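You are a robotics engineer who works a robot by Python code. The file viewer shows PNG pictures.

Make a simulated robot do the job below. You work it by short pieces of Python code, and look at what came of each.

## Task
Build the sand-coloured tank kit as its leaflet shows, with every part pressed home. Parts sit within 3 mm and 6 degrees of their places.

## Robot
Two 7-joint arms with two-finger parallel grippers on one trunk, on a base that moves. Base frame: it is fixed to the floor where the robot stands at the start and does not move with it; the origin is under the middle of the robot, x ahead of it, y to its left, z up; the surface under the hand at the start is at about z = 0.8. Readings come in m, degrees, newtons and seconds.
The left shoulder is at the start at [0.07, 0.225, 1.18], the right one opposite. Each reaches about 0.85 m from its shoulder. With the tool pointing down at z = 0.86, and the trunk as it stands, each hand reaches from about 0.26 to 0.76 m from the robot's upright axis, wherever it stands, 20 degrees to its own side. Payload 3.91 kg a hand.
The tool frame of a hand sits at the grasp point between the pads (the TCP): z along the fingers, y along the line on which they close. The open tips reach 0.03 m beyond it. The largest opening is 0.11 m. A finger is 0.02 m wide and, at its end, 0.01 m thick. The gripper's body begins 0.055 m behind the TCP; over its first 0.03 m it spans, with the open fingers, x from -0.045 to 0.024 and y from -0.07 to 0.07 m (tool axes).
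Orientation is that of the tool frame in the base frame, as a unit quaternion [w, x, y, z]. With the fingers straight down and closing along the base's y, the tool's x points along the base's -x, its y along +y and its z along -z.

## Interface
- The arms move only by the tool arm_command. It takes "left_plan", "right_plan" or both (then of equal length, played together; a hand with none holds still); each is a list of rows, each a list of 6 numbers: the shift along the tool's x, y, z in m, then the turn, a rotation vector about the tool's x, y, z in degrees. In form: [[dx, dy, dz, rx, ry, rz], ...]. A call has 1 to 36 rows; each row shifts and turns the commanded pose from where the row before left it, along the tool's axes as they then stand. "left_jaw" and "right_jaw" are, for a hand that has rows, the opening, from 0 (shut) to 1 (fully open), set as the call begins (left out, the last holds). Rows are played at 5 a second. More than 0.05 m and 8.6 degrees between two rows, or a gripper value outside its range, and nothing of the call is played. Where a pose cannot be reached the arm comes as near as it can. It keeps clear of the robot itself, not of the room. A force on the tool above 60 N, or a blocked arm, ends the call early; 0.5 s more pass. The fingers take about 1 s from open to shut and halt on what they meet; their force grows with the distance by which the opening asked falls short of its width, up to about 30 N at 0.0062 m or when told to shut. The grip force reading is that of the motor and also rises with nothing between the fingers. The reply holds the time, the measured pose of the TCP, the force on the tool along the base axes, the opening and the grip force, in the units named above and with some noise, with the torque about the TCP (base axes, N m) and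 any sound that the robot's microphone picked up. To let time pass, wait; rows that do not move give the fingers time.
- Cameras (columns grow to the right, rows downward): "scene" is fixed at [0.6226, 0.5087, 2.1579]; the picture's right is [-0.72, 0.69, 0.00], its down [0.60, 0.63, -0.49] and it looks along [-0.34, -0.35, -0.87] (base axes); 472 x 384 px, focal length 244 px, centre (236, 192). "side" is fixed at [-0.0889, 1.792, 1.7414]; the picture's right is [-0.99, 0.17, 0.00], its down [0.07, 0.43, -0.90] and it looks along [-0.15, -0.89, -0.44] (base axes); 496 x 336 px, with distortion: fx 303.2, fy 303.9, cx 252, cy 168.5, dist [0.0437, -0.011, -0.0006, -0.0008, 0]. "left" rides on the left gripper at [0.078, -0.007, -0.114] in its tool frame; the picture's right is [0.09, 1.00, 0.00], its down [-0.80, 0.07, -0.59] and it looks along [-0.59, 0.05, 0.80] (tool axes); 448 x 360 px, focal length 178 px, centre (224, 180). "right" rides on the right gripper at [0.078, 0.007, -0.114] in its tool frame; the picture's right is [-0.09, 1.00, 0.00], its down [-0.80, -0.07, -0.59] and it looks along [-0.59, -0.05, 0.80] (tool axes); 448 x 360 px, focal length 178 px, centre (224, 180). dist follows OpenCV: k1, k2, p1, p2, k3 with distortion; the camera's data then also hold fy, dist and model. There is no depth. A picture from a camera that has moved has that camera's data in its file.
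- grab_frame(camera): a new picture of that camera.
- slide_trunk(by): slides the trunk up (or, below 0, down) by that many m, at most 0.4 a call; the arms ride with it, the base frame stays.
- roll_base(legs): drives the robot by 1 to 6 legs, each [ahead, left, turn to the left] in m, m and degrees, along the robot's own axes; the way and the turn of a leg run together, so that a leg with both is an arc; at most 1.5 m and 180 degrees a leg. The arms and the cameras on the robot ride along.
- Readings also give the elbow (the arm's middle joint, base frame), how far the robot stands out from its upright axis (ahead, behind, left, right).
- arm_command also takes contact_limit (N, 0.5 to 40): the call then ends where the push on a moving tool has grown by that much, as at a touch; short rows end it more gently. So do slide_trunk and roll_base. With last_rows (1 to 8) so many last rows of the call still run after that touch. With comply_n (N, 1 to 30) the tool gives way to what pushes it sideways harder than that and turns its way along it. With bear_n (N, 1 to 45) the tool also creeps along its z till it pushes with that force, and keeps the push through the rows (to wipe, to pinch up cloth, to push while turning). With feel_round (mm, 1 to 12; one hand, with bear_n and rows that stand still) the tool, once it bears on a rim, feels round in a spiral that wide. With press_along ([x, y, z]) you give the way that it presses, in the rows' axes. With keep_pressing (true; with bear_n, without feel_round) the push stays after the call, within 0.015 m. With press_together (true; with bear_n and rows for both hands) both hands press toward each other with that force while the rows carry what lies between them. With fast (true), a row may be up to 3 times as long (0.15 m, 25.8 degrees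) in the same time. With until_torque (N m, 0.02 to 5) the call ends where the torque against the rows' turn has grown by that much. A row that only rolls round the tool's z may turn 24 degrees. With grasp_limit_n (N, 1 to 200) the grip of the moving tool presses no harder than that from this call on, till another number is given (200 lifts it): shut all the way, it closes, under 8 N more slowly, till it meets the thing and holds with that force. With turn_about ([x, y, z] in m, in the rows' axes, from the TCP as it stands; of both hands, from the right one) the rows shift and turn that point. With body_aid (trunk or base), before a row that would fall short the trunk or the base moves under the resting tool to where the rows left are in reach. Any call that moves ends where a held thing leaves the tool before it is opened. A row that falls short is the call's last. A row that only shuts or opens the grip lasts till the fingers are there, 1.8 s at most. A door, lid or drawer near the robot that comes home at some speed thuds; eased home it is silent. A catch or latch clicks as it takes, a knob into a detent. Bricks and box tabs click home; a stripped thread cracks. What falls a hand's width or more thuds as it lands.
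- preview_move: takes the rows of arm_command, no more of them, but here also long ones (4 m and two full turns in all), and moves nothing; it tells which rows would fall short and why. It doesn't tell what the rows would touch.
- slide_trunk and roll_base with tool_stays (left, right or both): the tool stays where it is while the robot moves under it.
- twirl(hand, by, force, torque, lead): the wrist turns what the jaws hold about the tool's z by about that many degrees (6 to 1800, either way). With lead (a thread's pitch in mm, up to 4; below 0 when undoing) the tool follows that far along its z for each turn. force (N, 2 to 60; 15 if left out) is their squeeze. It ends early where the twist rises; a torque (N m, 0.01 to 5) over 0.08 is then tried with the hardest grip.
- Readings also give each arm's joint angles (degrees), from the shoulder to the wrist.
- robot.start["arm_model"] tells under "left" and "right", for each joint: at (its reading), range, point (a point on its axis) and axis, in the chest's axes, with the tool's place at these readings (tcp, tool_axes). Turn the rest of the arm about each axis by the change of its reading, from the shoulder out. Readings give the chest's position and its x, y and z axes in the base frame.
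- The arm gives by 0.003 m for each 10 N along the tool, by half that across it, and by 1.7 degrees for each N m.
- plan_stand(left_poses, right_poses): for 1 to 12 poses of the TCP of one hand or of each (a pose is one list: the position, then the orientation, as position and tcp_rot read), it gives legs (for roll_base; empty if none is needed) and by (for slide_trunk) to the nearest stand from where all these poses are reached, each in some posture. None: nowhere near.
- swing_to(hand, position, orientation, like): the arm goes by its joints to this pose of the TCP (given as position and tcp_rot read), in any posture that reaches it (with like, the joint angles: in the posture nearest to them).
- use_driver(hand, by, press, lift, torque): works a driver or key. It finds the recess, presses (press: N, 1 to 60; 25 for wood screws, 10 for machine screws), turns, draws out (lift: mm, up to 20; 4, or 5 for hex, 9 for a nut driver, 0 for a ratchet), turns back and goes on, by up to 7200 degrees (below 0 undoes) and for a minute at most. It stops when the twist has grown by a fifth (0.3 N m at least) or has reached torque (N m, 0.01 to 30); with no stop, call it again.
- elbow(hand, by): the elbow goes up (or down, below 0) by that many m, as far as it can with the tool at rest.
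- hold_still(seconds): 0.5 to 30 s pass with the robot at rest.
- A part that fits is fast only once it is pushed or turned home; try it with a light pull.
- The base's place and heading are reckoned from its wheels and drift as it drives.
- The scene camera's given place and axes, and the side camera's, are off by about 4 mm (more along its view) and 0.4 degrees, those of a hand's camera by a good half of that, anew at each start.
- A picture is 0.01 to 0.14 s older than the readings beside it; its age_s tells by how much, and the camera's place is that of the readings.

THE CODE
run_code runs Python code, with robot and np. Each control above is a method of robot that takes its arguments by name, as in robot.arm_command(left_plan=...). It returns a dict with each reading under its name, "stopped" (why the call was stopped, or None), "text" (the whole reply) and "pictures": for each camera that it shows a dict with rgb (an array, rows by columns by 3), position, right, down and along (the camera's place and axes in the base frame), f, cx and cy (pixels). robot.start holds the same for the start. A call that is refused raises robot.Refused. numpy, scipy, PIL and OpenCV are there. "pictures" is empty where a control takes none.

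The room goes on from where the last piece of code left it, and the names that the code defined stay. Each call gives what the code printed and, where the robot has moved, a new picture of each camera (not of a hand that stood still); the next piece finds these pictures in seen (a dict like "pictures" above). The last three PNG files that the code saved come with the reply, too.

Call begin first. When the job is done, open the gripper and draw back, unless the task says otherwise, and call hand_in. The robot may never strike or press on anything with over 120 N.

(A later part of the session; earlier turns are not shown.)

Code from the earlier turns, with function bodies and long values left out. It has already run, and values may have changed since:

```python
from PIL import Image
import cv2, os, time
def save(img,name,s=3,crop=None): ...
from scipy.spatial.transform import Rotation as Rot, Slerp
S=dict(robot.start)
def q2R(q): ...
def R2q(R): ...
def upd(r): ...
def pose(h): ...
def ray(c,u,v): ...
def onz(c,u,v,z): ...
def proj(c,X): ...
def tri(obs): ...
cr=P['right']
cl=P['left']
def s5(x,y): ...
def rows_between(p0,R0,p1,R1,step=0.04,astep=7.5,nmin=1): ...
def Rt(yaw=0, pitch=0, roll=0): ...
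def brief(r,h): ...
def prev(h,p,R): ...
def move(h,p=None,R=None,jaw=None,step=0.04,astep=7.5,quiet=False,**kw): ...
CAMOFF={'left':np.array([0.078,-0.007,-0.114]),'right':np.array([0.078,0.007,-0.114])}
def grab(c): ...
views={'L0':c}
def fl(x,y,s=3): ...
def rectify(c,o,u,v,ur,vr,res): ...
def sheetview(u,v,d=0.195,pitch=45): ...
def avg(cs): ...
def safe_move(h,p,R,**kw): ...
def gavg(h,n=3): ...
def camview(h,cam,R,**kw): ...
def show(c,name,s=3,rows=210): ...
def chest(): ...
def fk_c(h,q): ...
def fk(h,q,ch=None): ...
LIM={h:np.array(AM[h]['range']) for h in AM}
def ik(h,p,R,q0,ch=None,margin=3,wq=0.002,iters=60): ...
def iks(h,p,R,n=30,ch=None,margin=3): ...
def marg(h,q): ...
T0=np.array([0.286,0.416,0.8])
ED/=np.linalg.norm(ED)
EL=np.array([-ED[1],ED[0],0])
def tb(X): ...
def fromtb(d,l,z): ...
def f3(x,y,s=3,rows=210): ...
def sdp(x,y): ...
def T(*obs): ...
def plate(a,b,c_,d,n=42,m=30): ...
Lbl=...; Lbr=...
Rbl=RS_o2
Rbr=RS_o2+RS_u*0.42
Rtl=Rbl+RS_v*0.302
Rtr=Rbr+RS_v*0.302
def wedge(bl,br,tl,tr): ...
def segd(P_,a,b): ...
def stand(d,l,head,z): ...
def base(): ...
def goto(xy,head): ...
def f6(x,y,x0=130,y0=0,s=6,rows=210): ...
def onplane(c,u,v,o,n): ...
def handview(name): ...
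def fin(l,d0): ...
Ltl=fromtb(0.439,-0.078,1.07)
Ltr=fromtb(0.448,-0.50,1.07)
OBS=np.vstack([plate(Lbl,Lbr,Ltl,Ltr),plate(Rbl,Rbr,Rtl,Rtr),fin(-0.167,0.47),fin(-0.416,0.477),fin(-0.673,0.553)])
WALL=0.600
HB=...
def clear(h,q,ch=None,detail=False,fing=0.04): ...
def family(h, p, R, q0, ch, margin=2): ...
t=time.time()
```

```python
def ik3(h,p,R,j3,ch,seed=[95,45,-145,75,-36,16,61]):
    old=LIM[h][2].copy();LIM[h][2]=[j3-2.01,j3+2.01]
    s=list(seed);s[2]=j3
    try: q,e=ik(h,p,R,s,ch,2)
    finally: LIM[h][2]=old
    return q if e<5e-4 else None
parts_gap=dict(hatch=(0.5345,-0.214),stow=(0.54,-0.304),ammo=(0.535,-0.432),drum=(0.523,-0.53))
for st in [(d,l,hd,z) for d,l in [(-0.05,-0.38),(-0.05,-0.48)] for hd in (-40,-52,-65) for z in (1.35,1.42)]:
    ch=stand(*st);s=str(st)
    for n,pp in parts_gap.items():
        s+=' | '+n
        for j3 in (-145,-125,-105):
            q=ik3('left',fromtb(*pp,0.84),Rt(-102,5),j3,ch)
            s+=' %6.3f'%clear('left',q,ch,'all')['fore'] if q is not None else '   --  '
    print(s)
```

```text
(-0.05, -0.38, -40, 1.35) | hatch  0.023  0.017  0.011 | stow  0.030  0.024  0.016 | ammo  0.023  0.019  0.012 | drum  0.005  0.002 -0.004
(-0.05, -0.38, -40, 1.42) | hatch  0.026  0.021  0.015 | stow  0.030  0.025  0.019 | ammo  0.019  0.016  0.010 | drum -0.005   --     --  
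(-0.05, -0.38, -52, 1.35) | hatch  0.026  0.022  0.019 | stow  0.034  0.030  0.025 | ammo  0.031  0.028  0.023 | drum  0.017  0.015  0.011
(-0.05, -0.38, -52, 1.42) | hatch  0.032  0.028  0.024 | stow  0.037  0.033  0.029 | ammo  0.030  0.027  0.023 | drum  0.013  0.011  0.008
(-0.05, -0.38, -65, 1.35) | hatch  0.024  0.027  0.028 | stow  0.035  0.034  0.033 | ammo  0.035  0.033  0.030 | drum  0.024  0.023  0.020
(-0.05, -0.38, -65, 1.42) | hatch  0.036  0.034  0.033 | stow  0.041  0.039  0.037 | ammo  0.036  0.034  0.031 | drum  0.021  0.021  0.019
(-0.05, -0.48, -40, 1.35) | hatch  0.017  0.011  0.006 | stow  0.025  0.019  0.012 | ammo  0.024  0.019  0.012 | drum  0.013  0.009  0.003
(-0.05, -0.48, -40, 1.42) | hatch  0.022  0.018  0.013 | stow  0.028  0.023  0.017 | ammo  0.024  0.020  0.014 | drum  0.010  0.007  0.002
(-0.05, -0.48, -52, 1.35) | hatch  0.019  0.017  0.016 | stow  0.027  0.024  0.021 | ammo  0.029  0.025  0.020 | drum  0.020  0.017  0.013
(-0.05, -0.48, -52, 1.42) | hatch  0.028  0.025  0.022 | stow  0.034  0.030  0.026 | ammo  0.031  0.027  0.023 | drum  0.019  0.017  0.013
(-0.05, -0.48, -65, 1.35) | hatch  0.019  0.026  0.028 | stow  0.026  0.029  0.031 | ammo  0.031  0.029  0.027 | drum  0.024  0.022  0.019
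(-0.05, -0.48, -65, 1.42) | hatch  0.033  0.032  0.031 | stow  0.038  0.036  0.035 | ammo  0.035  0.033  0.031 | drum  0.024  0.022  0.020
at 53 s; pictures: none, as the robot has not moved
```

```python
# mask of the hand in its own camera (open fingers)
def handmask(h):
    m=np.zeros((360,448),np.uint8)
    if h=='left': polys=[[(0,360),(0,300),(60,215),(95,180),(135,150),(165,132),(165,188),(280,195),(280,145),(305,148),(345,205),(375,235),(448,330),(448,360)]]
    else: polys=[[(0,360),(20,320),(72,235),(95,200),(145,147),(168,147),(168,200),(290,190),(283,135),(305,135),(360,188),(385,222),(448,310),(448,360)]]
    cv2.fillPoly(m,[np.array(p,np.int32) for p in polys],1);return m
def ortho(vs,dr=(-0.03,0.42),lr=(0.03,-1.25),res=0.0008,z=0.806):
    Lg,Dg=np.meshgrid(np.arange(lr[0],lr[1],-res),np.arange(dr[1],dr[0],-res))
    X=T0+Dg[...,None]*ED+Lg[...,None]*EL;X[...,2]=z
    out=np.zeros(X.shape,np.uint8);best=np.full(X.shape[:2],1e9)
    for h,c in vs:
        uv=proj(c,X).astype(np.float32)-0.5
        im=cv2.remap(np.ascontiguousarray(c['rgb']),uv[...,0],uv[...,1],cv2.INTER_CUBIC)
        m=cv2.remap(1-handmask(h),uv[...,0],uv[...,1],cv2.INTER_NEAREST)>0
        m&=((X-c['position'])@c['along'])>0
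        d=np.linalg.norm((X-c['position'])[...,:2],axis=-1)+0.2*(c['position'][2]-z)
        k=m&(d<best);out[k]=im[k];best[k]=d[k]
    for l in np.arange(0,lr[1],-0.1):
        x=int((lr[0]-l)/res);cv2.line(out,(x,0),(x,out.shape[0]),(255,255,0),1);cv2.putText(out,'%.1f'%l,(x+2,12),0,0.45,(255,255,0))
    for d in np.arange(0,dr[1],0.1):
        y=int((dr[1]-d)/res);cv2.line(out,(0,y),(out.shape[1],y),(255,255,0),1);cv2.putText(out,'%.1f'%d,(2,y-2),0,0.45,(255,255,0))
    return out
Image.fromarray(ortho([('right',views['r1']),('right',views['r2']),('left',views['l1']),('left',views['Lo1']),('right',cr),('left',cl)])).save('a.png')
```

```text
at 53 s; pictures: a.png
```

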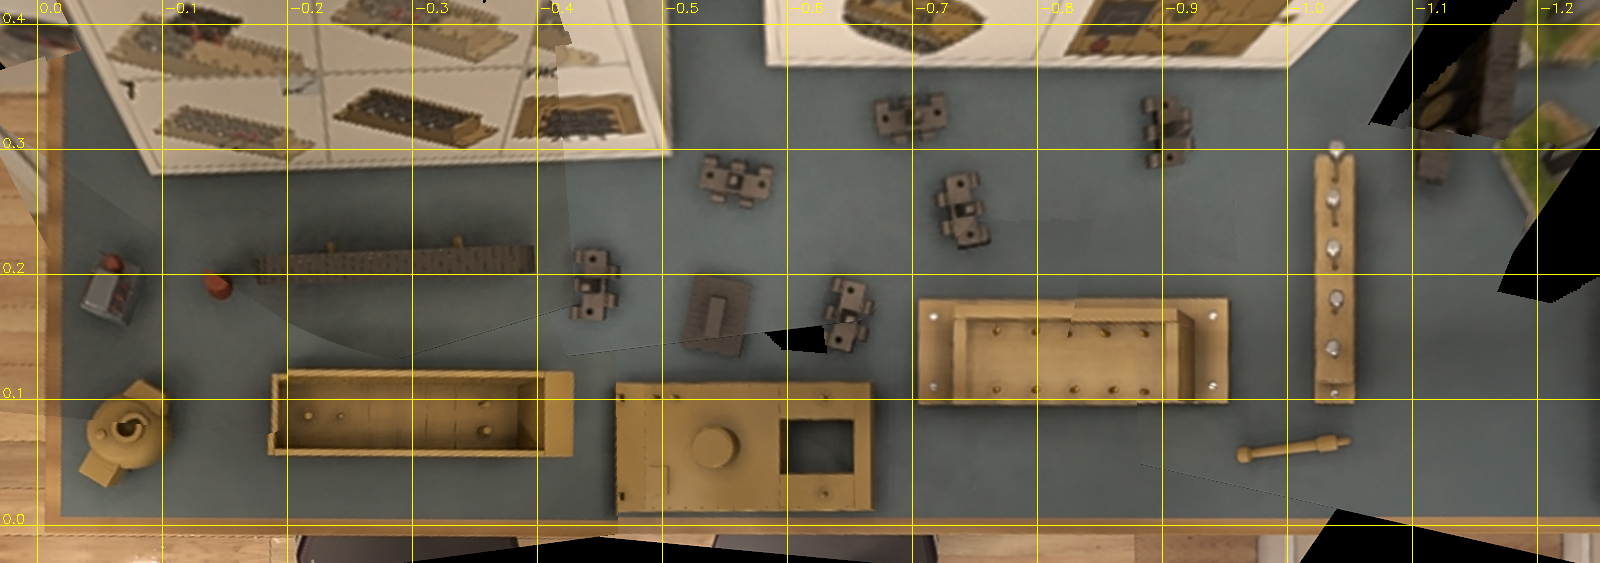

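```python
def rb(x,y,z):
    b=base();th=np.radians(b[2]);return np.array([b[0]+x*np.cos(th)-y*np.sin(th),b[1]+x*np.sin(th)+y*np.cos(th),z])
safe_move('right',rb(0.33,-0.36,1.17),Rt(-30,10))
r=upd(robot.slide_trunk(by=0.12));print(S['chest position'],S['trunk travel left (down, up)'])
goto(fromtb(-0.07,-0.42,0),-65)
```

```text
right t 56.9 p [0.3697, -0.4304, 1.1683] F [0.6, -1.3, 0.6] M [0.01, -0.02, -0.01] w 0.1102 gf 0.1 j [25.8, 115.8, -4.8, 138.3, -81.2, 23.6, 153.0] | stopped: None
   >> right joints allow a turn about the tool's z of: [10.0, -330.0]
   err mm [-1.1027  0.2643 -1.7   ] deg [0.09 0.12 0.12]
[0.127, -0.0136, 1.4209] [-0.915, 0.025]
base [  0.1328   0.0178 -65.1   ] [-0.067  -0.4214  0.8   ] None
left t 62.3 p [0.4215, -0.2862, 1.2671] F [0.0, -0.5, -0.6] M [0.02, 0.0, -0.01] w 0.0381 gf 0.0 j [134.1, 36.0, -117.6, 121.2, -72.0, 29.8, 171.2] | stopped: None
right t 62.3 p [-0.0532, -0.4265, 1.2882] F [0.7, -0.3, 0.2] M [-0.01, 0.03, 0.0] w 0.1102 gf 0.1 j [25.6, 115.8, -4.8, 138.7, -81.0, 23.1, 153.7] | stopped: None
at 62 s; pictures: scene, right, left, side
```

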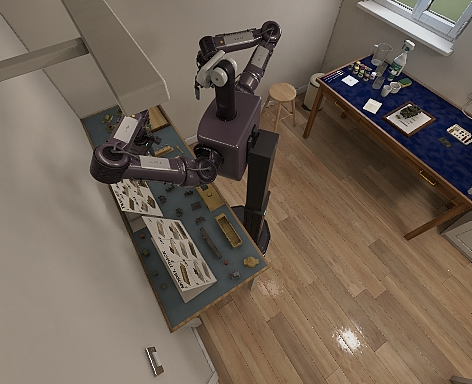

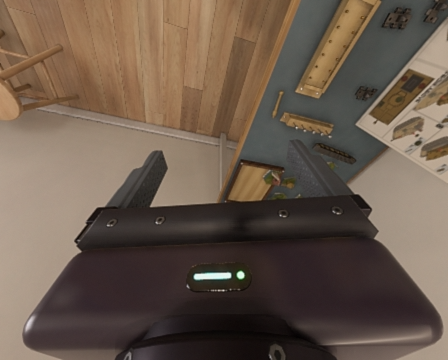

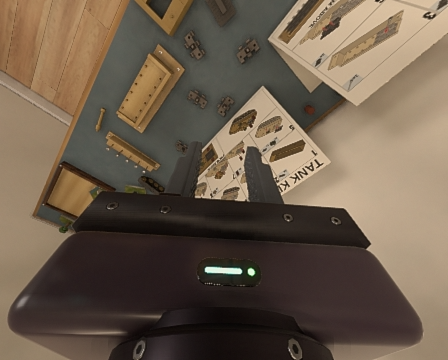

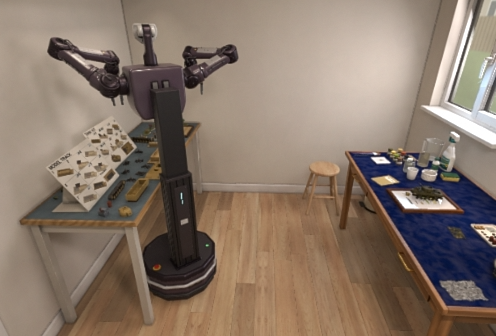

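```python
def clear_now(h,fing=None):
    q=S[h+'_joint angles'];cp,cR=chest()
    p,R,pts,_=fk(h,q);off=np.array(S[h+'_position'])-p
    if fing is None: fing=S[h+'_grip_width']/2+0.015
    return clear(h,q,(cp+off,cR),'all',fing)
def short(o,n=4): return {k:round(float(v),3) for k,v in sorted(o.items(),key=lambda x:x[1])[:n]}
def gmove(h,p,R,seg=0.05,aseg=15,thr=0.008,thr_arm=0.02,verbose=False,**kw):
    p0,R0=pose(h);p=np.asarray(p,float)
    rv=Rot.from_matrix(R0.T@R).as_rotvec()
    n=int(max(1,np.ceil(max(np.linalg.norm(p-p0)/seg,np.degrees(np.linalg.norm(rv))/aseg))))
    t=prev(h,p,R)['text']
    if 'every row is in reach' not in t: print('NOT MOVED',t);return False
    for i in range(1,n+1):
        r=move(h,p0+(p-p0)*i/n,R0@Rot.from_rotvec(rv*i/n).as_matrix(),quiet=True,**kw)
        o=clear_now(h)
        if verbose or i==n: print(tb(pose(h)[0]),S[h+'_joint angles'],short(o),'elbow',tb(S[h+'_elbow']),'F',S[h+'_force'])
        if r['stopped']: return False
        arm=min(o[k] for k in ('elbowW','upperW','elbow','upper'))
        if min(o.values())<thr or arm<thr_arm: print('HALT',tb(pose(h)[0]),short(o));return False
    return True
print(short(clear_now('left')),tb(S['left_elbow']))
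ok=gmove('left',fromtb(0.40,-0.50,1.16),Rt(-102,5),verbose=True)
if ok: ok=gmove('left',fromtb(0.50,-0.33,1.13),Rt(-102,5),verbose=True)
```

```text
{'elbowW': 0.137, 'upperW': 0.152, 'foreW': 0.159, 'h0': 0.258} [ 0.3962 -0.3929  1.589 ]
[ 0.3034 -0.6258  1.245 ] [134.4, 44.1, -121.7, 126.6, -72.1, 24.5, 160.6] {'elbowW': 0.12, 'upperW': 0.135, 'foreW': 0.142, 'h0': 0.213} elbow [ 0.4186 -0.3545  1.5718] F [0.0, 0.3, -0.2]
[ 0.3276 -0.5963  1.225 ] [136.3, 52.2, -127.6, 130.4, -71.9, 19.5, 147.9] {'elbowW': 0.111, 'upperW': 0.126, 'foreW': 0.133, 'h0': 0.172} elbow [ 0.423  -0.3166  1.5546] F [0.0, 0.5, -0.1]
[ 0.3529 -0.563   1.2028] [137.2, 61.8, -132.8, 132.7, -73.9, 13.5, 132.9] {'elbowW': 0.103, 'upperW': 0.118, 'foreW': 0.125, 'h0': 0.129} elbow [ 0.4309 -0.2772  1.5241] F [-0.1, -0.4, 0.0]
[ 0.3754 -0.5342  1.181 ] [137.6, 72.3, -137.2, 133.2, -76.6, 7.1, 117.2] {'h0': 0.092, 'elbowW': 0.104, 'upperW': 0.119, 'foreW': 0.126} elbow [ 0.4305 -0.2367  1.4879] F [0.2, 0.1, 0.0]
[ 0.4009 -0.4986  1.1605] [134.9, 85.8, -135.9, 131.6, -82.4, 0.7, 97.3] {'h0': 0.061, 'elbowW': 0.118, 'upperW': 0.133, 'foreW': 0.14} elbow [ 0.4166 -0.1864  1.4368] F [0.1, 0.3, 0.2]
NOT MOVED left hand would fall short: row 1, 2, 3, 4, 5 (row 1: joint 3, 5 at its end (1 is at the shoulder); short by 0.03 m and 0.0 degrees; another posture of the arm reaches the last pose; with body_aid the robot looks for a place from which the rows are in reach)
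at 68 s; pictures: scene, left, side
```

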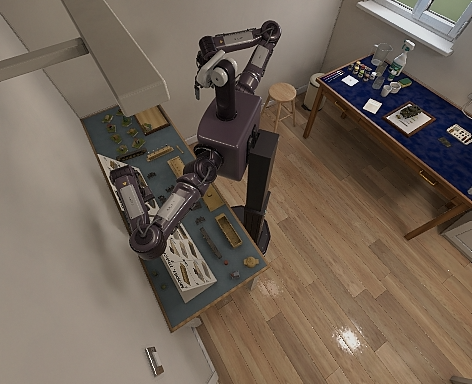

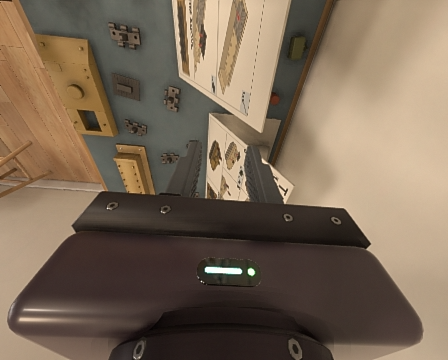

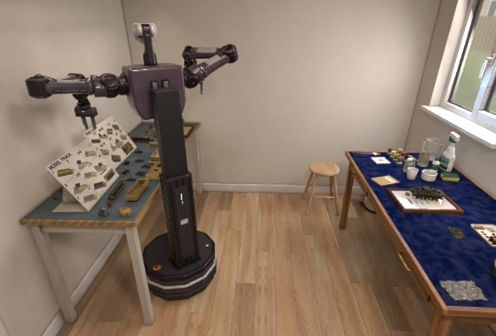

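```python
ch=chest()
for z in (1.13,1.0,0.84):
    for l in (-0.30,):
        sol=iks('left',fromtb(0.52,l,z),Rt(-102,5),40,ch,2)
        print(z,l,len(sol))
        seenq=[]
        for q in sorted(sol,key=lambda q:(q[0]<60,fk('left',q,ch)[2][3][2])):
            if any(np.abs(q-s).max()<8 for s in seenq):continue
            seenq.append(q);print('   ',q.round(0),tb(fk('left',q,ch)[2][3]).round(3),short(clear('left',q,ch,'all'),2))
```

```text
1.13 -0.3 11
    [ 83. 115. -91. 110. -78.   3.  48.] [ 0.314 -0.083  1.437] {'h1W': 0.024, 'wristW': 0.035}
    [ 73. 115. -86. 111. -73.   6.  50.] [ 0.316 -0.085  1.456] {'h1W': 0.024, 'wristW': 0.035}
    [ 98.  11. 100. 110.  81.   2. 113.] [ 0.389 -0.522  1.46 ] {'h1W': 0.024, 'wristW': 0.035}
    [124.  18. 113. 114.  52.  16. 103.] [ 0.385 -0.461  1.572] {'h1W': 0.024, 'wristW': 0.035}
    [168.  39. 125. 117.  -6.  24.  77.] [ 0.352 -0.262  1.637] {'h1W': 0.024, 'wristW': 0.035}
    [-14. 142. -55. 117.  -4.  24.  79.] [ 0.354 -0.27   1.639] {'h1W': 0.024, 'wristW': 0.035}
1.0 -0.3 29
    [ 79.  13. 114.  97.  75. -16. 122.] [ 0.391 -0.513  1.361] {'h1': 0.02, 'h1W': 0.024}
    [ 104.  110. -130.  100.  -61.   -5.   42.] [ 0.335 -0.099  1.39 ] {'h1': 0.02, 'h1W': 0.024}
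    [ 95.  21. 125. 100.  58.  -4. 113.] [ 0.419 -0.482  1.435] {'h1': 0.02, 'h1W': 0.024}
    [166.  68. 132. 104. -21.  10.  66.] [ 0.404 -0.196  1.515] {'h1': 0.02, 'h1W': 0.024}
    [129.  47. 139. 105.  15.  11.  88.] [ 0.434 -0.33   1.534] {'h1': 0.02, 'h1W': 0.024}
    [  -2.    2.   54.  104.   29. -106. -119.] [ 0.175 -0.323  1.124] {'h1': 0.02, 'h1W': 0.024}
    [   5.   -4.   66.  105.   -4. -105.  -99.] [ 0.175 -0.365  1.125] {'h1': 0.02, 'h1W': 0.024}
    [  -4.    4.   50.  103.   41. -107. -126.] [ 0.181 -0.308  1.125] {'h1': 0.02, 'h1W': 0.024}
    [  10.   -5.   74.  104.  -26. -106.  -86.] [ 0.187 -0.389  1.129] {'h1': 0.02, 'h1W': 0.024}
    [  -9.   14.   40.   98.   69. -113. -143.] [ 0.205 -0.262  1.137] {'h1': 0.02, 'h1W': 0.024}
    [-43.  53.  41.  95. -82. -22.  31.] [ 0.292 -0.106  1.289] {'h1': 0.02, 'h1W': 0.024}
    [-54.  61.  41.  97. -73. -15.  35.] [ 0.309 -0.096  1.332] {'h1': 0.02, 'h1W': 0.024}
    [ 59. 104. -99. 102. -46.   3.  50.] [ 0.364 -0.123  1.448] {'h1': 0.02, 'h1W': 0.024}
    [ 36. 104. -81. 103. -40.   5.  54.] [ 0.375 -0.137  1.467] {'h1': 0.02, 'h1W': 0.024}
    [ 20. 105. -69. 103. -36.   7.  57.] [ 0.382 -0.149  1.481] {'h1': 0.02, 'h1W': 0.024}
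    [ -5. 109. -53. 104. -26.   9.  63.] [ 0.397 -0.179  1.506] {'h1': 0.02, 'h1W': 0.024}
    [-64. 143. -44. 103.  31.   8.  98.] [ 0.437 -0.394  1.513] {'h1': 0.02, 'h1W': 0.024}
    [-24. 116. -44. 105. -14.  12.  70.] [ 0.413 -0.222  1.526] {'h1': 0.02, 'h1W': 0.024}
    [-42. 126. -40. 105.   3.  12.  81.] [ 0.428 -0.285  1.538] {'h1': 0.02, 'h1W': 0.024}
0.84 -0.3 28
    [ 68.  26. 143.  72.  48. -11. 128.] [ 0.412 -0.444  1.309] {'fore': 0.013, 'h1W': 0.024}
    [167. 107. 145.  75. -37.  -1.  39.] [ 0.378 -0.162  1.324] {'fore': 0.009, 'h1W': 0.024}
    [  69.   74. -145.   78.  -11.    8.   66.] [ 0.433 -0.233  1.374] {'fore': 0.021, 'h1W': 0.024}
    [  3.  -1.  67.  78.  -8. -79. -95.] [ 0.179 -0.349  1.124] {'fore': -0.038, 'h1W': 0.024}
    [   8.   -3.   67.   77.   17.  -78. -120.] [ 0.187 -0.374  1.127] {'fore': -0.04, 'h1W': 0.024}
    [ -8.  13.  57.  70. -56. -68. -40.] [ 0.205 -0.265  1.136] {'fore': -0.037, 'h1W': 0.024}
    [  19.   -1.   74.   72.   50.  -72. -157.] [ 0.227 -0.412  1.141] {'fore': -0.039, 'h1W': 0.024}
    [ 38.   4.  97.  68.  64. -51. 169.] [ 0.295 -0.459  1.186] {'fore': -0.033, 'h1W': 0.024}
    [ 50.   9. 114.  68.  62. -35. 154.] [ 0.34  -0.472  1.228] {'fore': -0.014, 'h1W': 0.024}
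    [-20.  68. -21.  74. -42.  -5.  33.] [ 0.362 -0.153  1.307] {'fore': 0.004, 'h1W': 0.024}
    [ -5.  75. -46.  75. -33.   1.  43.] [ 0.387 -0.169  1.333] {'fore': 0.011, 'h1W': 0.024}
    [  1.  77. -55.  76. -31.   2.  45.] [ 0.393 -0.174  1.339] {'fore': 0.013, 'h1W': 0.024}
    [ 15.  78. -74.  76. -27.   4.  49.] [ 0.403 -0.184  1.348] {'fore': 0.015, 'h1W': 0.024}
    [ 25.  79. -86.  76. -25.   5.  51.] [ 0.408 -0.19   1.353] {'fore': 0.016, 'h1W': 0.024}
    [  39.   79. -103.   77.  -22.    6.   55.] [ 0.414 -0.199  1.359] {'fore': 0.018, 'h1W': 0.024}
    [  46.   78. -112.   77.  -20.    6.   57.] [ 0.418 -0.205  1.362] {'fore': 0.019, 'h1W': 0.024}
at 68 s; pictures: none, as the robot has not moved
```

```python
ok=gmove('left',fromtb(0.37,-0.55,1.19),Rt(-95,5))
ch=chest();q0=np.array(S['left_joint angles'])
for tgt in [(0.42,-0.45,1.16),(0.45,-0.40,1.15)]:
  for seed in ([-14,130,-45,117,-4,24,79],[20,115,-55,117,-34,14,69],[60,110,-75,117,-54,14,69]):
    q,e=ik('left',fromtb(*tgt),Rt(-102,5),seed,ch,3)
    path=[q0+(q-q0)*s for s in np.linspace(0,1,11)]
    tp=np.array([tb(fk('left',x)[0]) for x in path])
    print(tgt,q.round(0),round(e,4),'min clear',round(min(clear('left',x) for x in path),3),'tcp range',tp.min(0),tp.max(0))
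```

```text
[ 0.371  -0.5497  1.1891] [124.4, 72.2, -121.6, 132.2, -79.9, 5.8, 118.4] {'elbowW': 0.098, 'h0': 0.105, 'upperW': 0.113, 'foreW': 0.12} elbow [ 0.4377 -0.2471  1.4737] F [0.8, 0.0, 0.9]
(0.42, -0.45, 1.16) [ -9. 143. -25. 135. -24.  15. 101.] 0.0001 min clear 0.04 tcp range [ 0.3397 -0.5516  1.1438] [ 0.4377 -0.4271  1.1905]
(0.42, -0.45, 1.16) [ 15. 111. -28. 133. -63.   7.  90.] 0.0002 min clear 0.049 tcp range [ 0.3478 -0.5504  1.1509] [ 0.4199 -0.4499  1.1905]
(0.42, -0.45, 1.16) [ 58.  99. -62. 132. -80.   2.  87.] 0.0 min clear 0.056 tcp range [ 0.3628 -0.5471  1.1581] [ 0.42   -0.45    1.1905]
(0.45, -0.4, 1.15) [ -8. 144. -38. 132. -18.  17.  91.] 0.0 min clear 0.019 tcp range [ 0.3373 -0.5496  1.1216] [ 0.4536 -0.3882  1.1905]
(0.45, -0.4, 1.15) [ 19. 121. -43. 130. -52.  11.  80.] 0.0 min clear 0.027 tcp range [ 0.3486 -0.5485  1.1327] [ 0.45   -0.4     1.1905]
(0.45, -0.4, 1.15) [ 57. 109. -67. 128. -73.   4.  75.] 0.0 min clear 0.039 tcp range [ 0.3651 -0.5471  1.1436] [ 0.45   -0.4     1.1905]
at 70 s; pictures: scene, left, side
```

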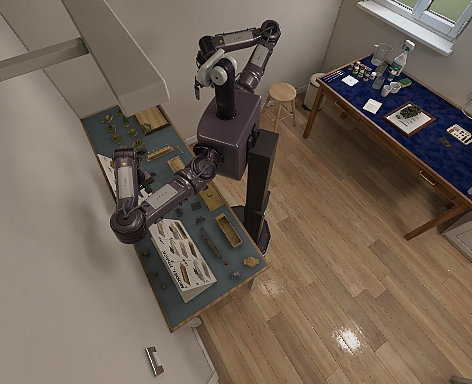

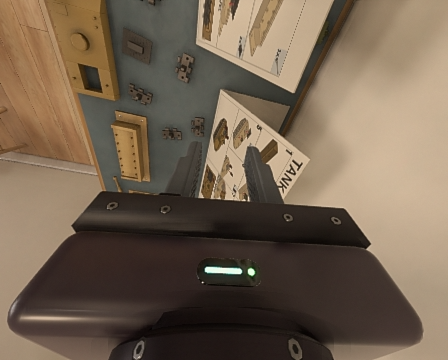

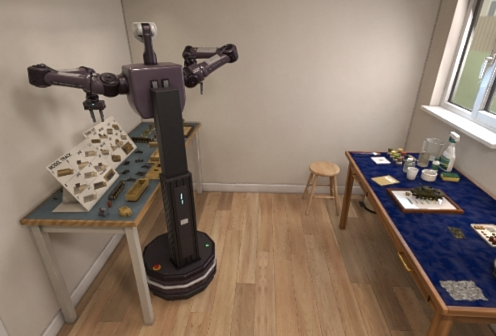

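```python
def swing(h,p,R,like=None):
    a=dict(hand=h,position=[float(x) for x in p],orientation=R2q(R))
    if like is not None:a['like']=[float(x) for x in like]
    r=upd(robot.swing_to(**a));brief(r,h);return r
swing('left',fromtb(0.42,-0.45,1.17),Rt(-102,5),[25,110,-35,133,-65,7,90])
print(short(clear_now('left')),tb(S['left_elbow']))
ok=gmove('left',fromtb(0.505,-0.40,1.13),Rt(-102,5),verbose=True)
views['g1']=c=gavg('left');show(c,'a.png')
```

```text
left t 75.0 p [0.6022, -0.1108, 1.1701] F [0.0, 0.0, -0.3] M [0.02, 0.01, 0.02] w 0.0381 gf 0.0 j [23.9, 108.3, -31.2, 133.7, -69.0, 8.0, 90.0] | stopped: None
{'h0': 0.069, 'h1W': 0.125, 'wristW': 0.136, 'foreW': 0.138} [ 0.3735 -0.1527  1.5068]
[ 0.4499 -0.4347  1.1565] [23.4, 110.2, -36.3, 128.4, -64.6, 8.2, 83.2] {'h0': 0.056, 'h1W': 0.094, 'wristW': 0.105, 'foreW': 0.107} elbow [ 0.3703 -0.1495  1.5178] F [0.4, 0.4, 0.0]
[ 0.4755 -0.4176  1.1436] [22.9, 111.7, -40.8, 123.7, -60.4, 8.8, 77.4] {'h0': 0.042, 'h1W': 0.069, 'wristW': 0.08, 'foreW': 0.082} elbow [ 0.3668 -0.1478  1.5235] F [-1.0, 0.8, -0.5]
[ 0.5044 -0.3969  1.1294] [21.6, 111.5, -44.1, 117.5, -57.4, 9.9, 71.3] {'h0': 0.038, 'h1W': 0.04, 'wristW': 0.051, 'foreW': 0.053} elbow [ 0.3693 -0.1512  1.5225] F [0.0, -0.9, 0.0]
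at 78 s; pictures: scene, left, side, a.png
```

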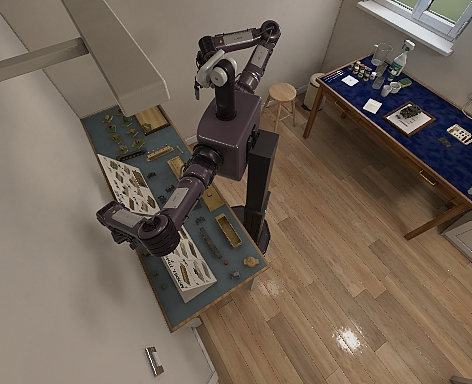

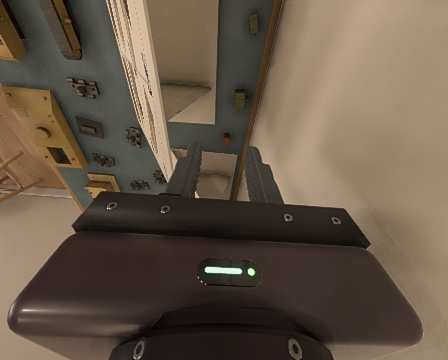

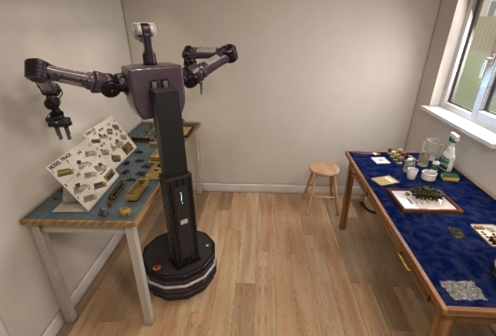

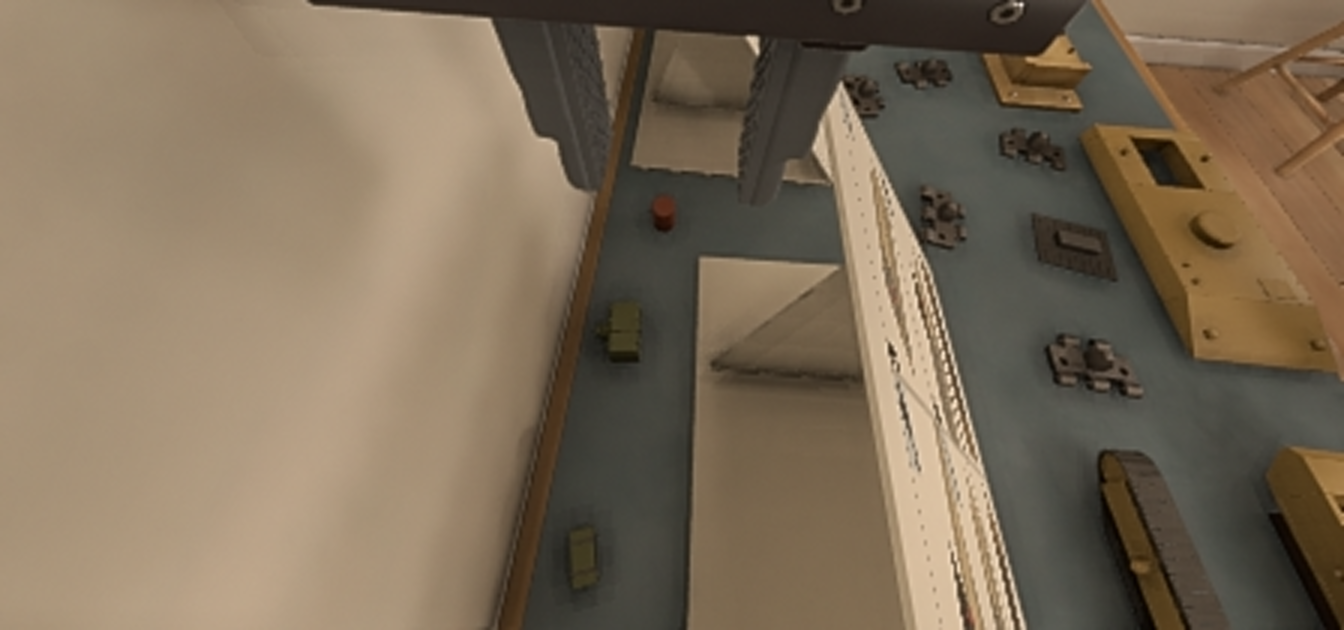

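```python
for n,pp,z,old in [('plate',(699,257),0.806,(0.4895,-0.5022)),('Rplate',(632,166),0.806,(0.5603,-0.5846)),('stow',(583,556),0.82,(0.5467,-0.3037)),('ammo',(625,327),0.829,(0.5416,-0.4324)),('drum',(664,206),0.832,(0.523,-0.5307)),('finfoot',(712,366),0.808,(0.4758,-0.4159))]:
    X=tb(onz(c,*f3(*pp),z));print(n,X,X[:2]-old)
for pp in [(498,620),(560,330),(632,40)]: print('edge',tb(onz(c,*f3(*pp),0.806)))
for pp in [(902,620),(862,380),(830,160)]: print('sheet top',tb(onz(c,*f3(*pp),1.068)))
```

```text
plate [ 0.4887 -0.5056  0.806 ] [-0.0008 -0.0034]
Rplate [ 0.5576 -0.5909  0.806 ] [-0.0027 -0.0063]
stow [ 0.547  -0.3093  0.82  ] [ 0.0003 -0.0056]
ammo [ 0.5403 -0.4366  0.829 ] [-0.0013 -0.0042]
drum [ 0.5214 -0.5364  0.832 ] [-0.0016 -0.0057]
finfoot [ 0.4747 -0.4216  0.808 ] [-0.0011 -0.0057]
edge [ 0.5916 -0.2777  0.806 ]
edge [ 0.5922 -0.437   0.806 ]
edge [ 0.5817 -0.7654  0.806 ]
sheet top [ 0.4441 -0.3054  1.068 ]
sheet top [ 0.4458 -0.3542  1.068 ]
sheet top [ 0.4468 -0.4298  1.068 ]
at 78 s; pictures: none, as the robot has not moved
```

```python
OBS=OBS-EL*0.005-ED*0.001
ok=gmove('left',fromtb(0.523,-0.33,1.12),Rt(-102,5))
if ok: ok=gmove('left',fromtb(0.523,-0.33,0.92),Rt(-102,5),seg=0.03,verbose=True,contact_limit=4)
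views['g2']=c=gavg('left');show(c,'a.png')
```

```text
[ 0.5214 -0.3294  1.1204] [23.3, 119.0, -56.6, 114.0, -47.9, 15.3, 63.3] {'h1W': 0.022, 'wristW': 0.033, 'foreW': 0.035, 'h0W': 0.044} elbow [ 0.3469 -0.1433  1.5466] F [0.1, -0.2, 0.7]
[ 0.5219 -0.329   1.0927] [21.8, 115.4, -58.8, 112.3, -45.4, 12.2, 62.7] {'h1W': 0.022, 'wristW': 0.033, 'foreW': 0.035, 'h0W': 0.044} elbow [ 0.3582 -0.145   1.5364] F [-0.6, 0.0, 0.9]
[ 0.5218 -0.3308  1.0606] [20.0, 111.1, -60.1, 109.7, -43.5, 9.6, 61.4] {'h1W': 0.021, 'wristW': 0.032, 'foreW': 0.034, 'h0W': 0.044} elbow [ 0.3704 -0.151   1.5152] F [0.6, 0.2, 0.5]
[ 0.5228 -0.3291  1.036 ] [18.7, 108.0, -62.0, 107.4, -40.6, 7.4, 60.8] {'h1W': 0.021, 'h1': 0.03, 'wristW': 0.033, 'foreW': 0.035} elbow [ 0.3788 -0.1519  1.4982] F [0.3, 0.1, 0.9]
[ 0.5214 -0.3293  1.0052] [17.1, 103.2, -62.9, 104.0, -38.9, 5.1, 59.1] {'h1': 0.022, 'h1W': 0.023, 'wristW': 0.034, 'foreW': 0.036} elbow [ 0.3897 -0.1563  1.4774] F [-1.3, 0.4, -0.8]
[ 0.5225 -0.3282  0.9778] [15.8, 99.0, -63.6, 100.2, -37.6, 3.8, 58.0] {'h1W': 0.021, 'h1': 0.023, 'wristW': 0.032, 'foreW': 0.034} elbow [ 0.3951 -0.1582  1.4536] F [1.0, 0.5, 0.8]
[ 0.5233 -0.3312  0.949 ] [14.8, 93.9, -63.8, 95.7, -36.9, 2.4, 55.8] {'h1W': 0.02, 'h1': 0.031, 'wristW': 0.031, 'foreW': 0.033} elbow [ 0.3986 -0.1652  1.4298] F [0.6, -0.3, -0.7]
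[ 0.521  -0.3297  0.9196] [13.4, 89.6, -64.8, 91.6, -34.3, 1.3, 54.0] {'h1W': 0.023, 'wrist': 0.033, 'wristW': 0.034, 'foreW': 0.037} elbow [ 0.4033 -0.1681  1.4075] F [0.3, 0.3, -0.9]
at 91 s; pictures: scene, left, side, a.png
```

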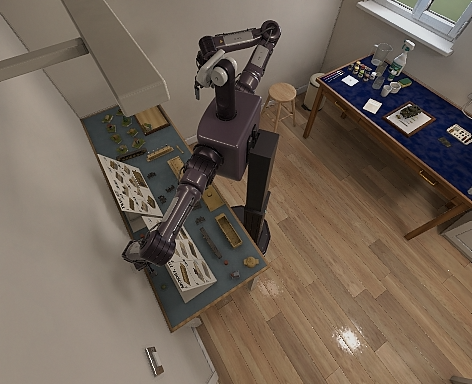

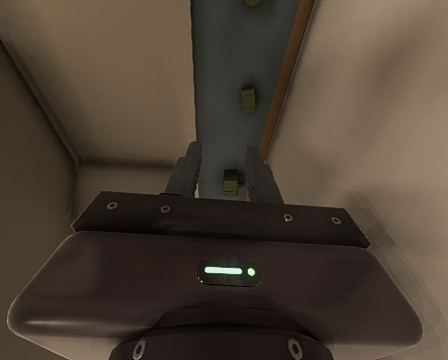

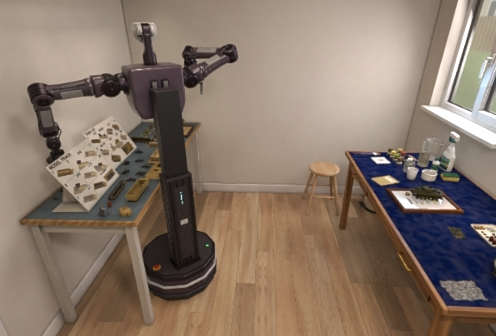

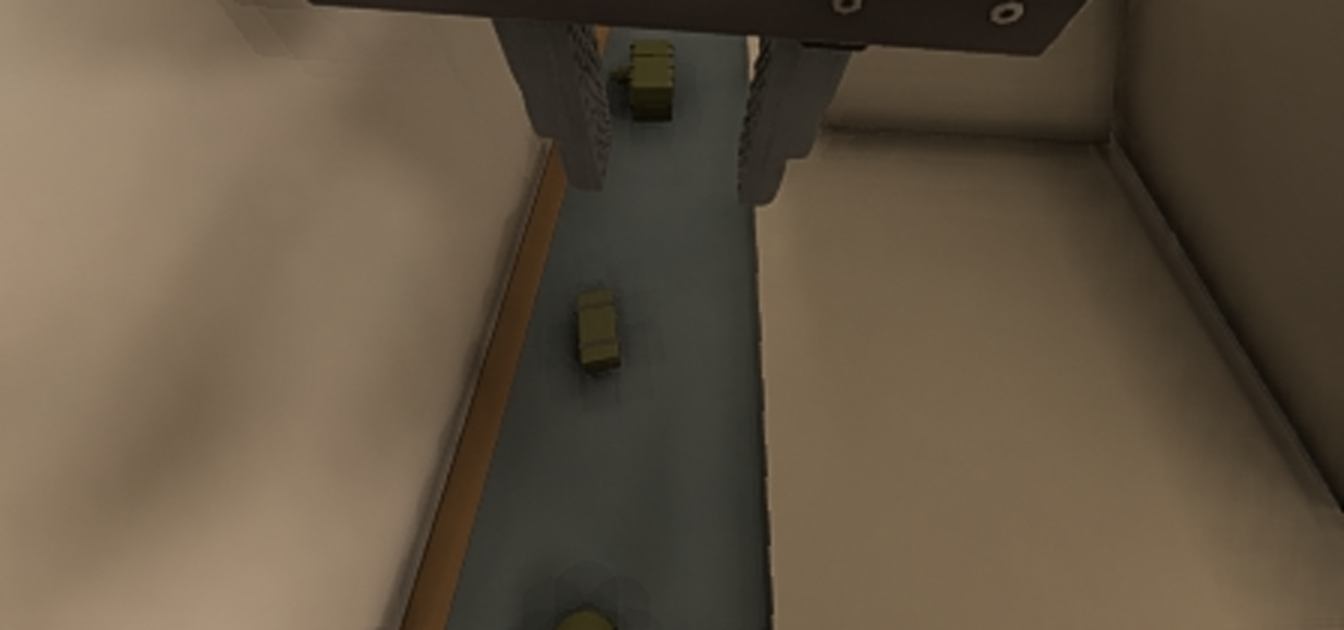

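```python
print('stow',T((views['g1'],*f3(583,556)),(views['g2'],*f3(598,327))))
for pp in [(578,292),(612,288),(620,362),(584,368)]: print(tb(onz(views['g2'],*f3(*pp),0.82)))
ok=gmove('left',fromtb(0.532,-0.365,0.88),Rt(-102,0),seg=0.03,verbose=True,contact_limit=4)
if ok: ok=gmove('left',fromtb(0.532,-0.365,0.85),Rt(-102,0),seg=0.015,verbose=True,contact_limit=4)
views['g3']=c=gavg('left');show(c,'a.png')
```

```text
stow (array([ 0.7576, -0.0005,  0.8114]), array([ 0.548 , -0.3093,  0.8114]), [0.0, 0.0])
[ 0.5567 -0.3188  0.82  ]
[ 0.5438 -0.3216  0.82  ]
[ 0.5366 -0.2955  0.82  ]
[ 0.5491 -0.2924  0.82  ]
[ 0.527 -0.348  0.899] [15.9, 82.8, -63.0, 86.5, -40.4, -2.7, 52.4] {'h1W': 0.017, 'wristW': 0.028, 'foreW': 0.031, 'wrist': 0.038} elbow [ 0.4066 -0.1791  1.3729] F [-0.5, -1.2, -0.6]
[ 0.5335 -0.3643  0.8794] [19.2, 76.0, -62.3, 80.2, -46.0, -6.8, 50.3] {'h1W': 0.011, 'wristW': 0.022, 'foreW': 0.025, 'h0W': 0.032} elbow [ 0.4079 -0.1978  1.3412] F [0.5, 0.1, -0.2]
[ 0.5324 -0.3649  0.8654] [19.1, 73.7, -62.7, 77.4, -45.1, -6.9, 49.1] {'h1W': 0.012, 'wristW': 0.024, 'foreW': 0.026, 'fore': 0.031} elbow [ 0.4047 -0.2059  1.3302] F [0.1, -0.7, -0.1]
[ 0.5323 -0.3654  0.8498] [19.4, 70.6, -63.0, 73.4, -45.1, -6.7, 47.9] {'h1W': 0.011, 'wristW': 0.022, 'foreW': 0.024, 'fore': 0.026} elbow [ 0.4031 -0.2114  1.3163] F [-0.2, 0.1, 1.3]
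at 96 s; pictures: scene, left, side, a.png
```

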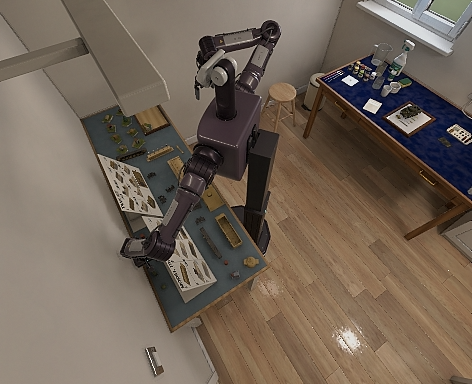

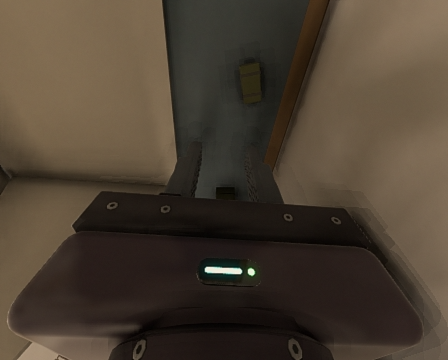

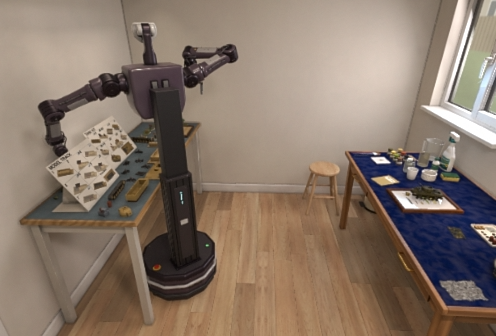

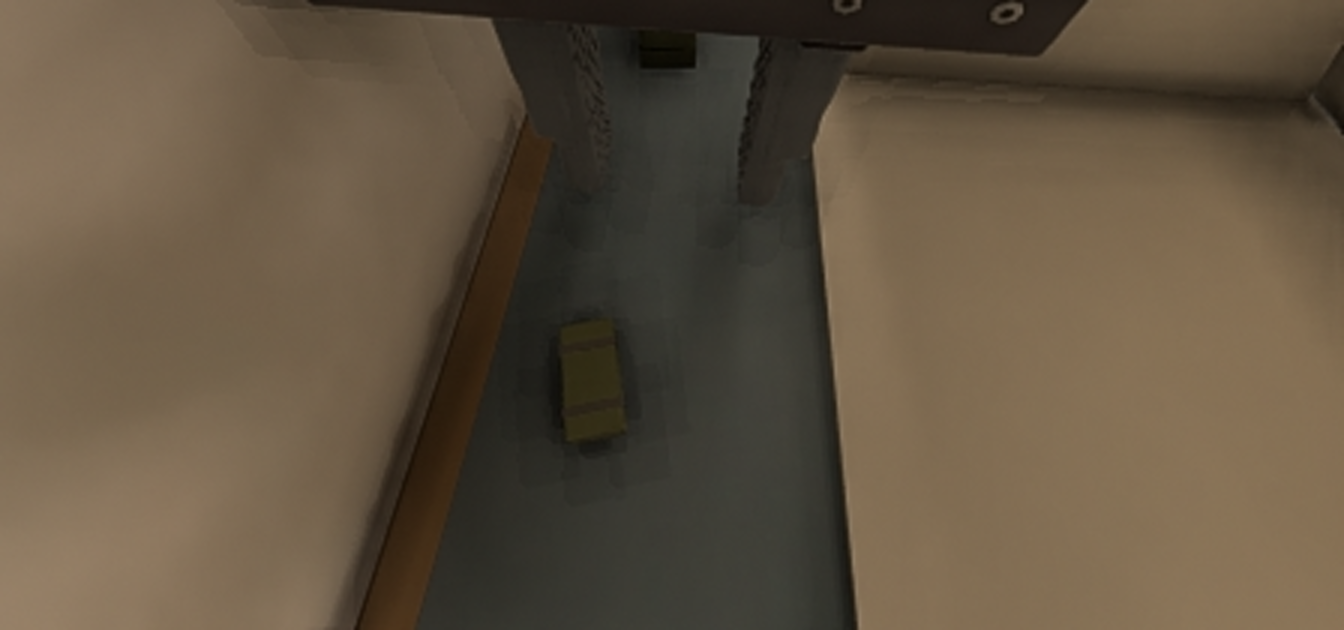

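```python
print('stow',T((views['g1'],*f3(583,556)),(views['g2'],*f3(598,327)),(views['g3'],*f3(592,379))))
r=move('left',fromtb(0.532,-0.365,0.824),Rt(-102,0),step=0.001,contact_limit=3)
print(short(clear_now('left')))
r=upd(robot.hold_still(seconds=0.5));brief(r,'left')
```

```text
stow (array([ 0.7574, -0.0004,  0.8113]), array([ 0.5477, -0.3093,  0.8113]), [0.0003, 0.0002, 0.0005])
left t 101.1 p [0.7302, -0.0534, 0.8299] F [0.6, -0.8, 0.2] M [0.01, 0.01, -0.02] w 0.0381 gf 0.0 j [18.8, 67.8, -63.5, 69.6, -42.7, -6.2, 45.6] | stopped: stopped in row 23 (left hand): the force on the tool changed by as much as was asked; the commanded pose now lies on the row's line, as far along as the tool got
   >> left joints allow a turn about the tool's z of: [230.0, -360.0]
   >> stopped in row 23 (left hand): the force on the tool changed by as much as was asked; the commanded pose now lies on the row's line, as far along as the tool got
   err mm [-0.232  -1.7151  5.9   ] deg [-0.25 -0.06 -0.18]
{'h1W': 0.012, 'fore': 0.017, 'wristW': 0.023, 'foreW': 0.025}
left t 101.6 p [0.7301, -0.0533, 0.83] F [0.6, 0.4, -0.6] M [-0.01, -0.03, -0.02] w 0.0381 gf 0.1 j [18.8, 67.8, -63.5, 69.6, -42.7, -6.3, 45.6] | stopped: None
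at 102 s; pictures: scene, left, side
```

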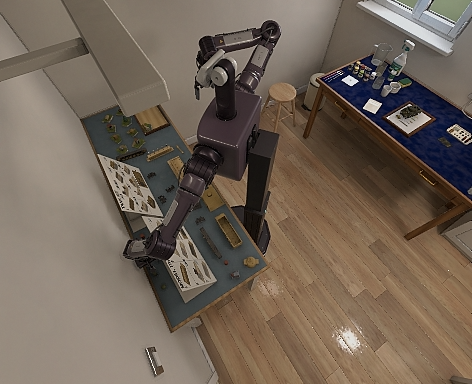

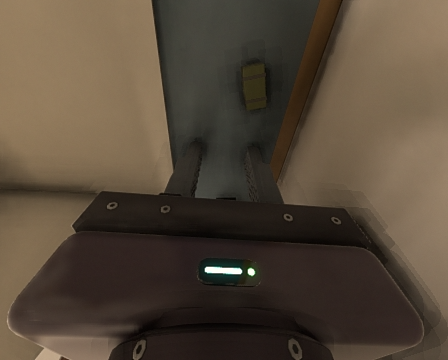

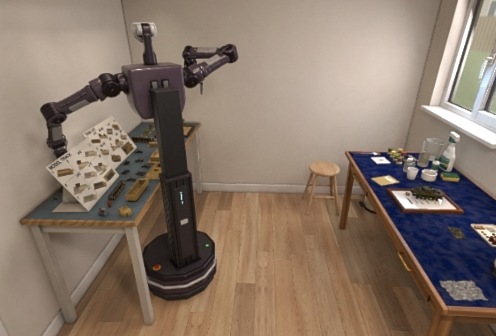

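```python
ZT=0.800
def jaw(h,w,n=6,**kw):
    r=upd(robot.arm_command(**{h+'_plan':[[0,0,0,0,0,0]]*n,h+'_jaw':float(np.clip(w/0.11,0,1))},**kw));brief(r,h);return r
move('left',fromtb(0.532,-0.365,0.86),Rt(-102,0),jaw=0.5,quiet=True)
ok=gmove('left',fromtb(0.535,-0.3125,0.86),Rt(-88,0),seg=0.03,thr=0.003,contact_limit=4)
if ok: ok=gmove('left',fromtb(0.535,-0.3125,0.833),Rt(-88,0),seg=0.015,thr=0.003,contact_limit=4)
c=gavg('left');show(c,'a.png')
```

```text
left t 105.6 p [0.742, -0.0115, 0.8593] F [-1.9, 2.2, 1.0] M [-0.06, -0.02, 0.03] w 0.0544 gf 0.1 j [12.9, 76.5, -61.2, 76.4, -40.5, -2.9, 58.4] | stopped: stopped in row 1 (left hand): the force on the tool changed by as much as was asked; the commanded pose now lies on the row's line, as far along as the tool got
   >> left joints allow a turn about the tool's z of: [240.0, -120.0]
   >> stopped in row 1 (left hand): the force on the tool changed by as much as was asked; the commanded pose now lies on the row's line, as far along as the tool got
   err mm [ -2.2877 -10.5425  -0.7   ] deg [-0.16 -0.   -2.65]
[ 0.535  -0.3233  0.8593] [12.9, 76.5, -61.2, 76.4, -40.5, -2.9, 58.4] {'h1W': 0.005, 'wristW': 0.021, 'h0W': 0.021, 'foreW': 0.023} elbow [ 0.4012 -0.1907  1.3452] F [-1.9, 2.2, 1.0]
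at 106 s; pictures: scene, left, side, a.png
```

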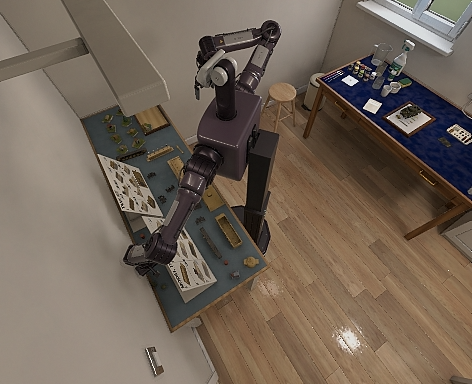

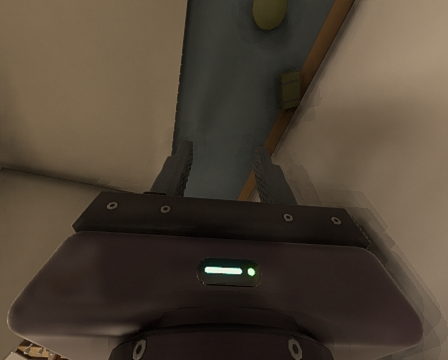

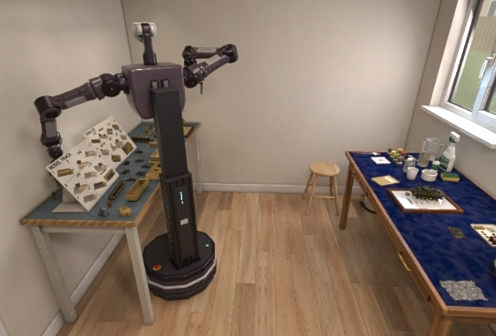

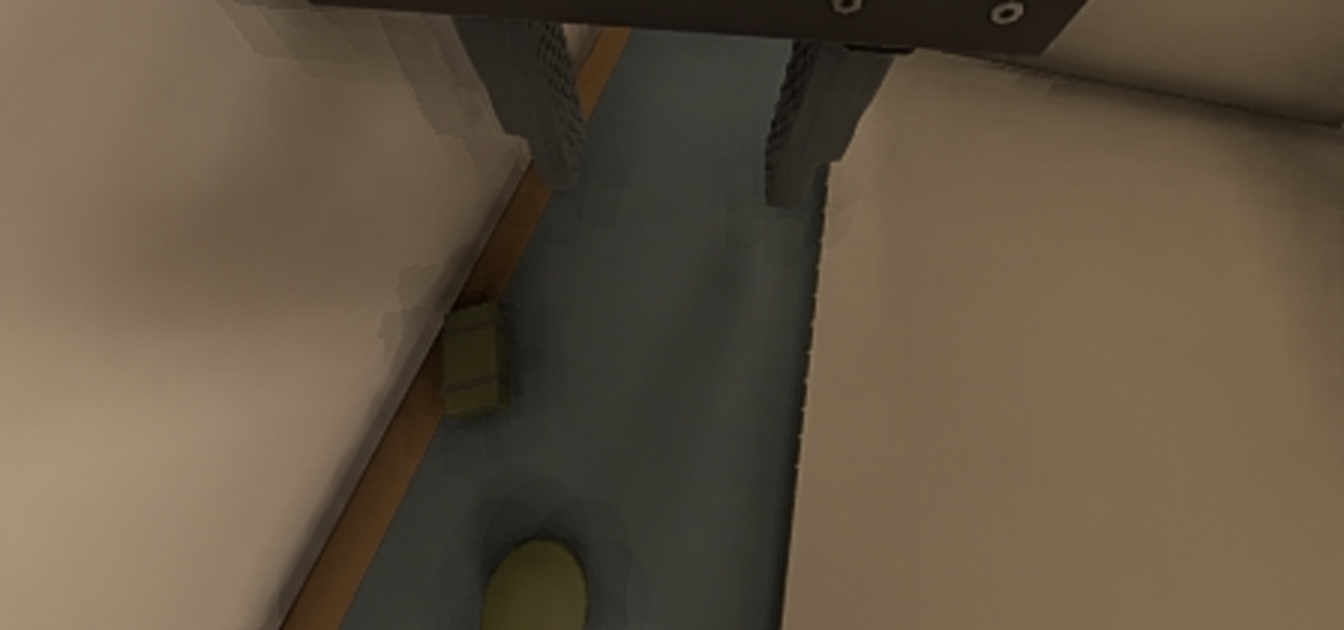

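```python
views['g4']=c
print({k:v for k,v in c.items() if k!='rgb'},tb(c['position']))
for n,pp,z in [('box',(472,360),0.812),('hatch',(535,597),0.812),('edge',(280,625),0.80),('edge',(597,40),0.80),('plate',(783,620),0.803),('plate',(828,165),0.803)]: print(n,tb(onz(c,*f3(*pp),z)))
move('left',fromtb(0.525,-0.325,0.875),Rt(-95,0),step=0.005)
r=upd(robot.hold_still(seconds=0.5));brief(r,'left')
views['g5']=c=gavg('left')
def showb(c,name,s=3,g=0.6,rows=210,crop=None):
    im=(255*(c['rgb'][:rows][::-1,::-1]/255.)**g).astype(np.uint8);save(im,name,s,crop)
showb(c,'a.png')
```

```text
{'position': array([0.7348, 0.065 , 0.9745]), 'right': array([0.997 , 0.0772, 0.0012]), 'down': array([ 0.0612, -0.7999,  0.5971]), 'along': array([ 0.0471, -0.5953, -0.8022]), 'f': 177.8, 'cx': 224.0, 'cy': 180.0, 'age_s': 0.049} [ 0.512  -0.25    0.9745]
box [ 0.5731 -0.2613  0.812 ]
hatch [ 0.5359 -0.2225  0.812 ]
edge [ 0.5927 -0.1992  0.8   ]
edge [ 0.5882 -0.3914  0.8   ]
plate [ 0.4807 -0.2336  0.803 ]
plate [ 0.4844 -0.3558  0.803 ]
left t 106.8 p [0.732, -0.0125, 0.8749] F [-0.9, 0.0, -0.5] M [0.05, 0.0, 0.01] w 0.0544 gf 0.1 j [12.3, 79.9, -61.4, 81.9, -40.3, -3.8, 56.9] | stopped: None
   >> left joints allow a turn about the tool's z of: [230.0, -120.0]
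   err mm [ 0.0938 -1.3962 -0.1   ] deg [0.   0.   0.06]
left t 107.3 p [0.7322, -0.0127, 0.8749] F [0.1, -0.6, 0.3] M [0.0, 0.0, -0.01] w 0.0544 gf 0.0 j [12.3, 79.8, -61.4, 81.9, -40.3, -3.8, 56.9] | stopped: None
at 107 s; pictures: scene, left, side, a.png
```

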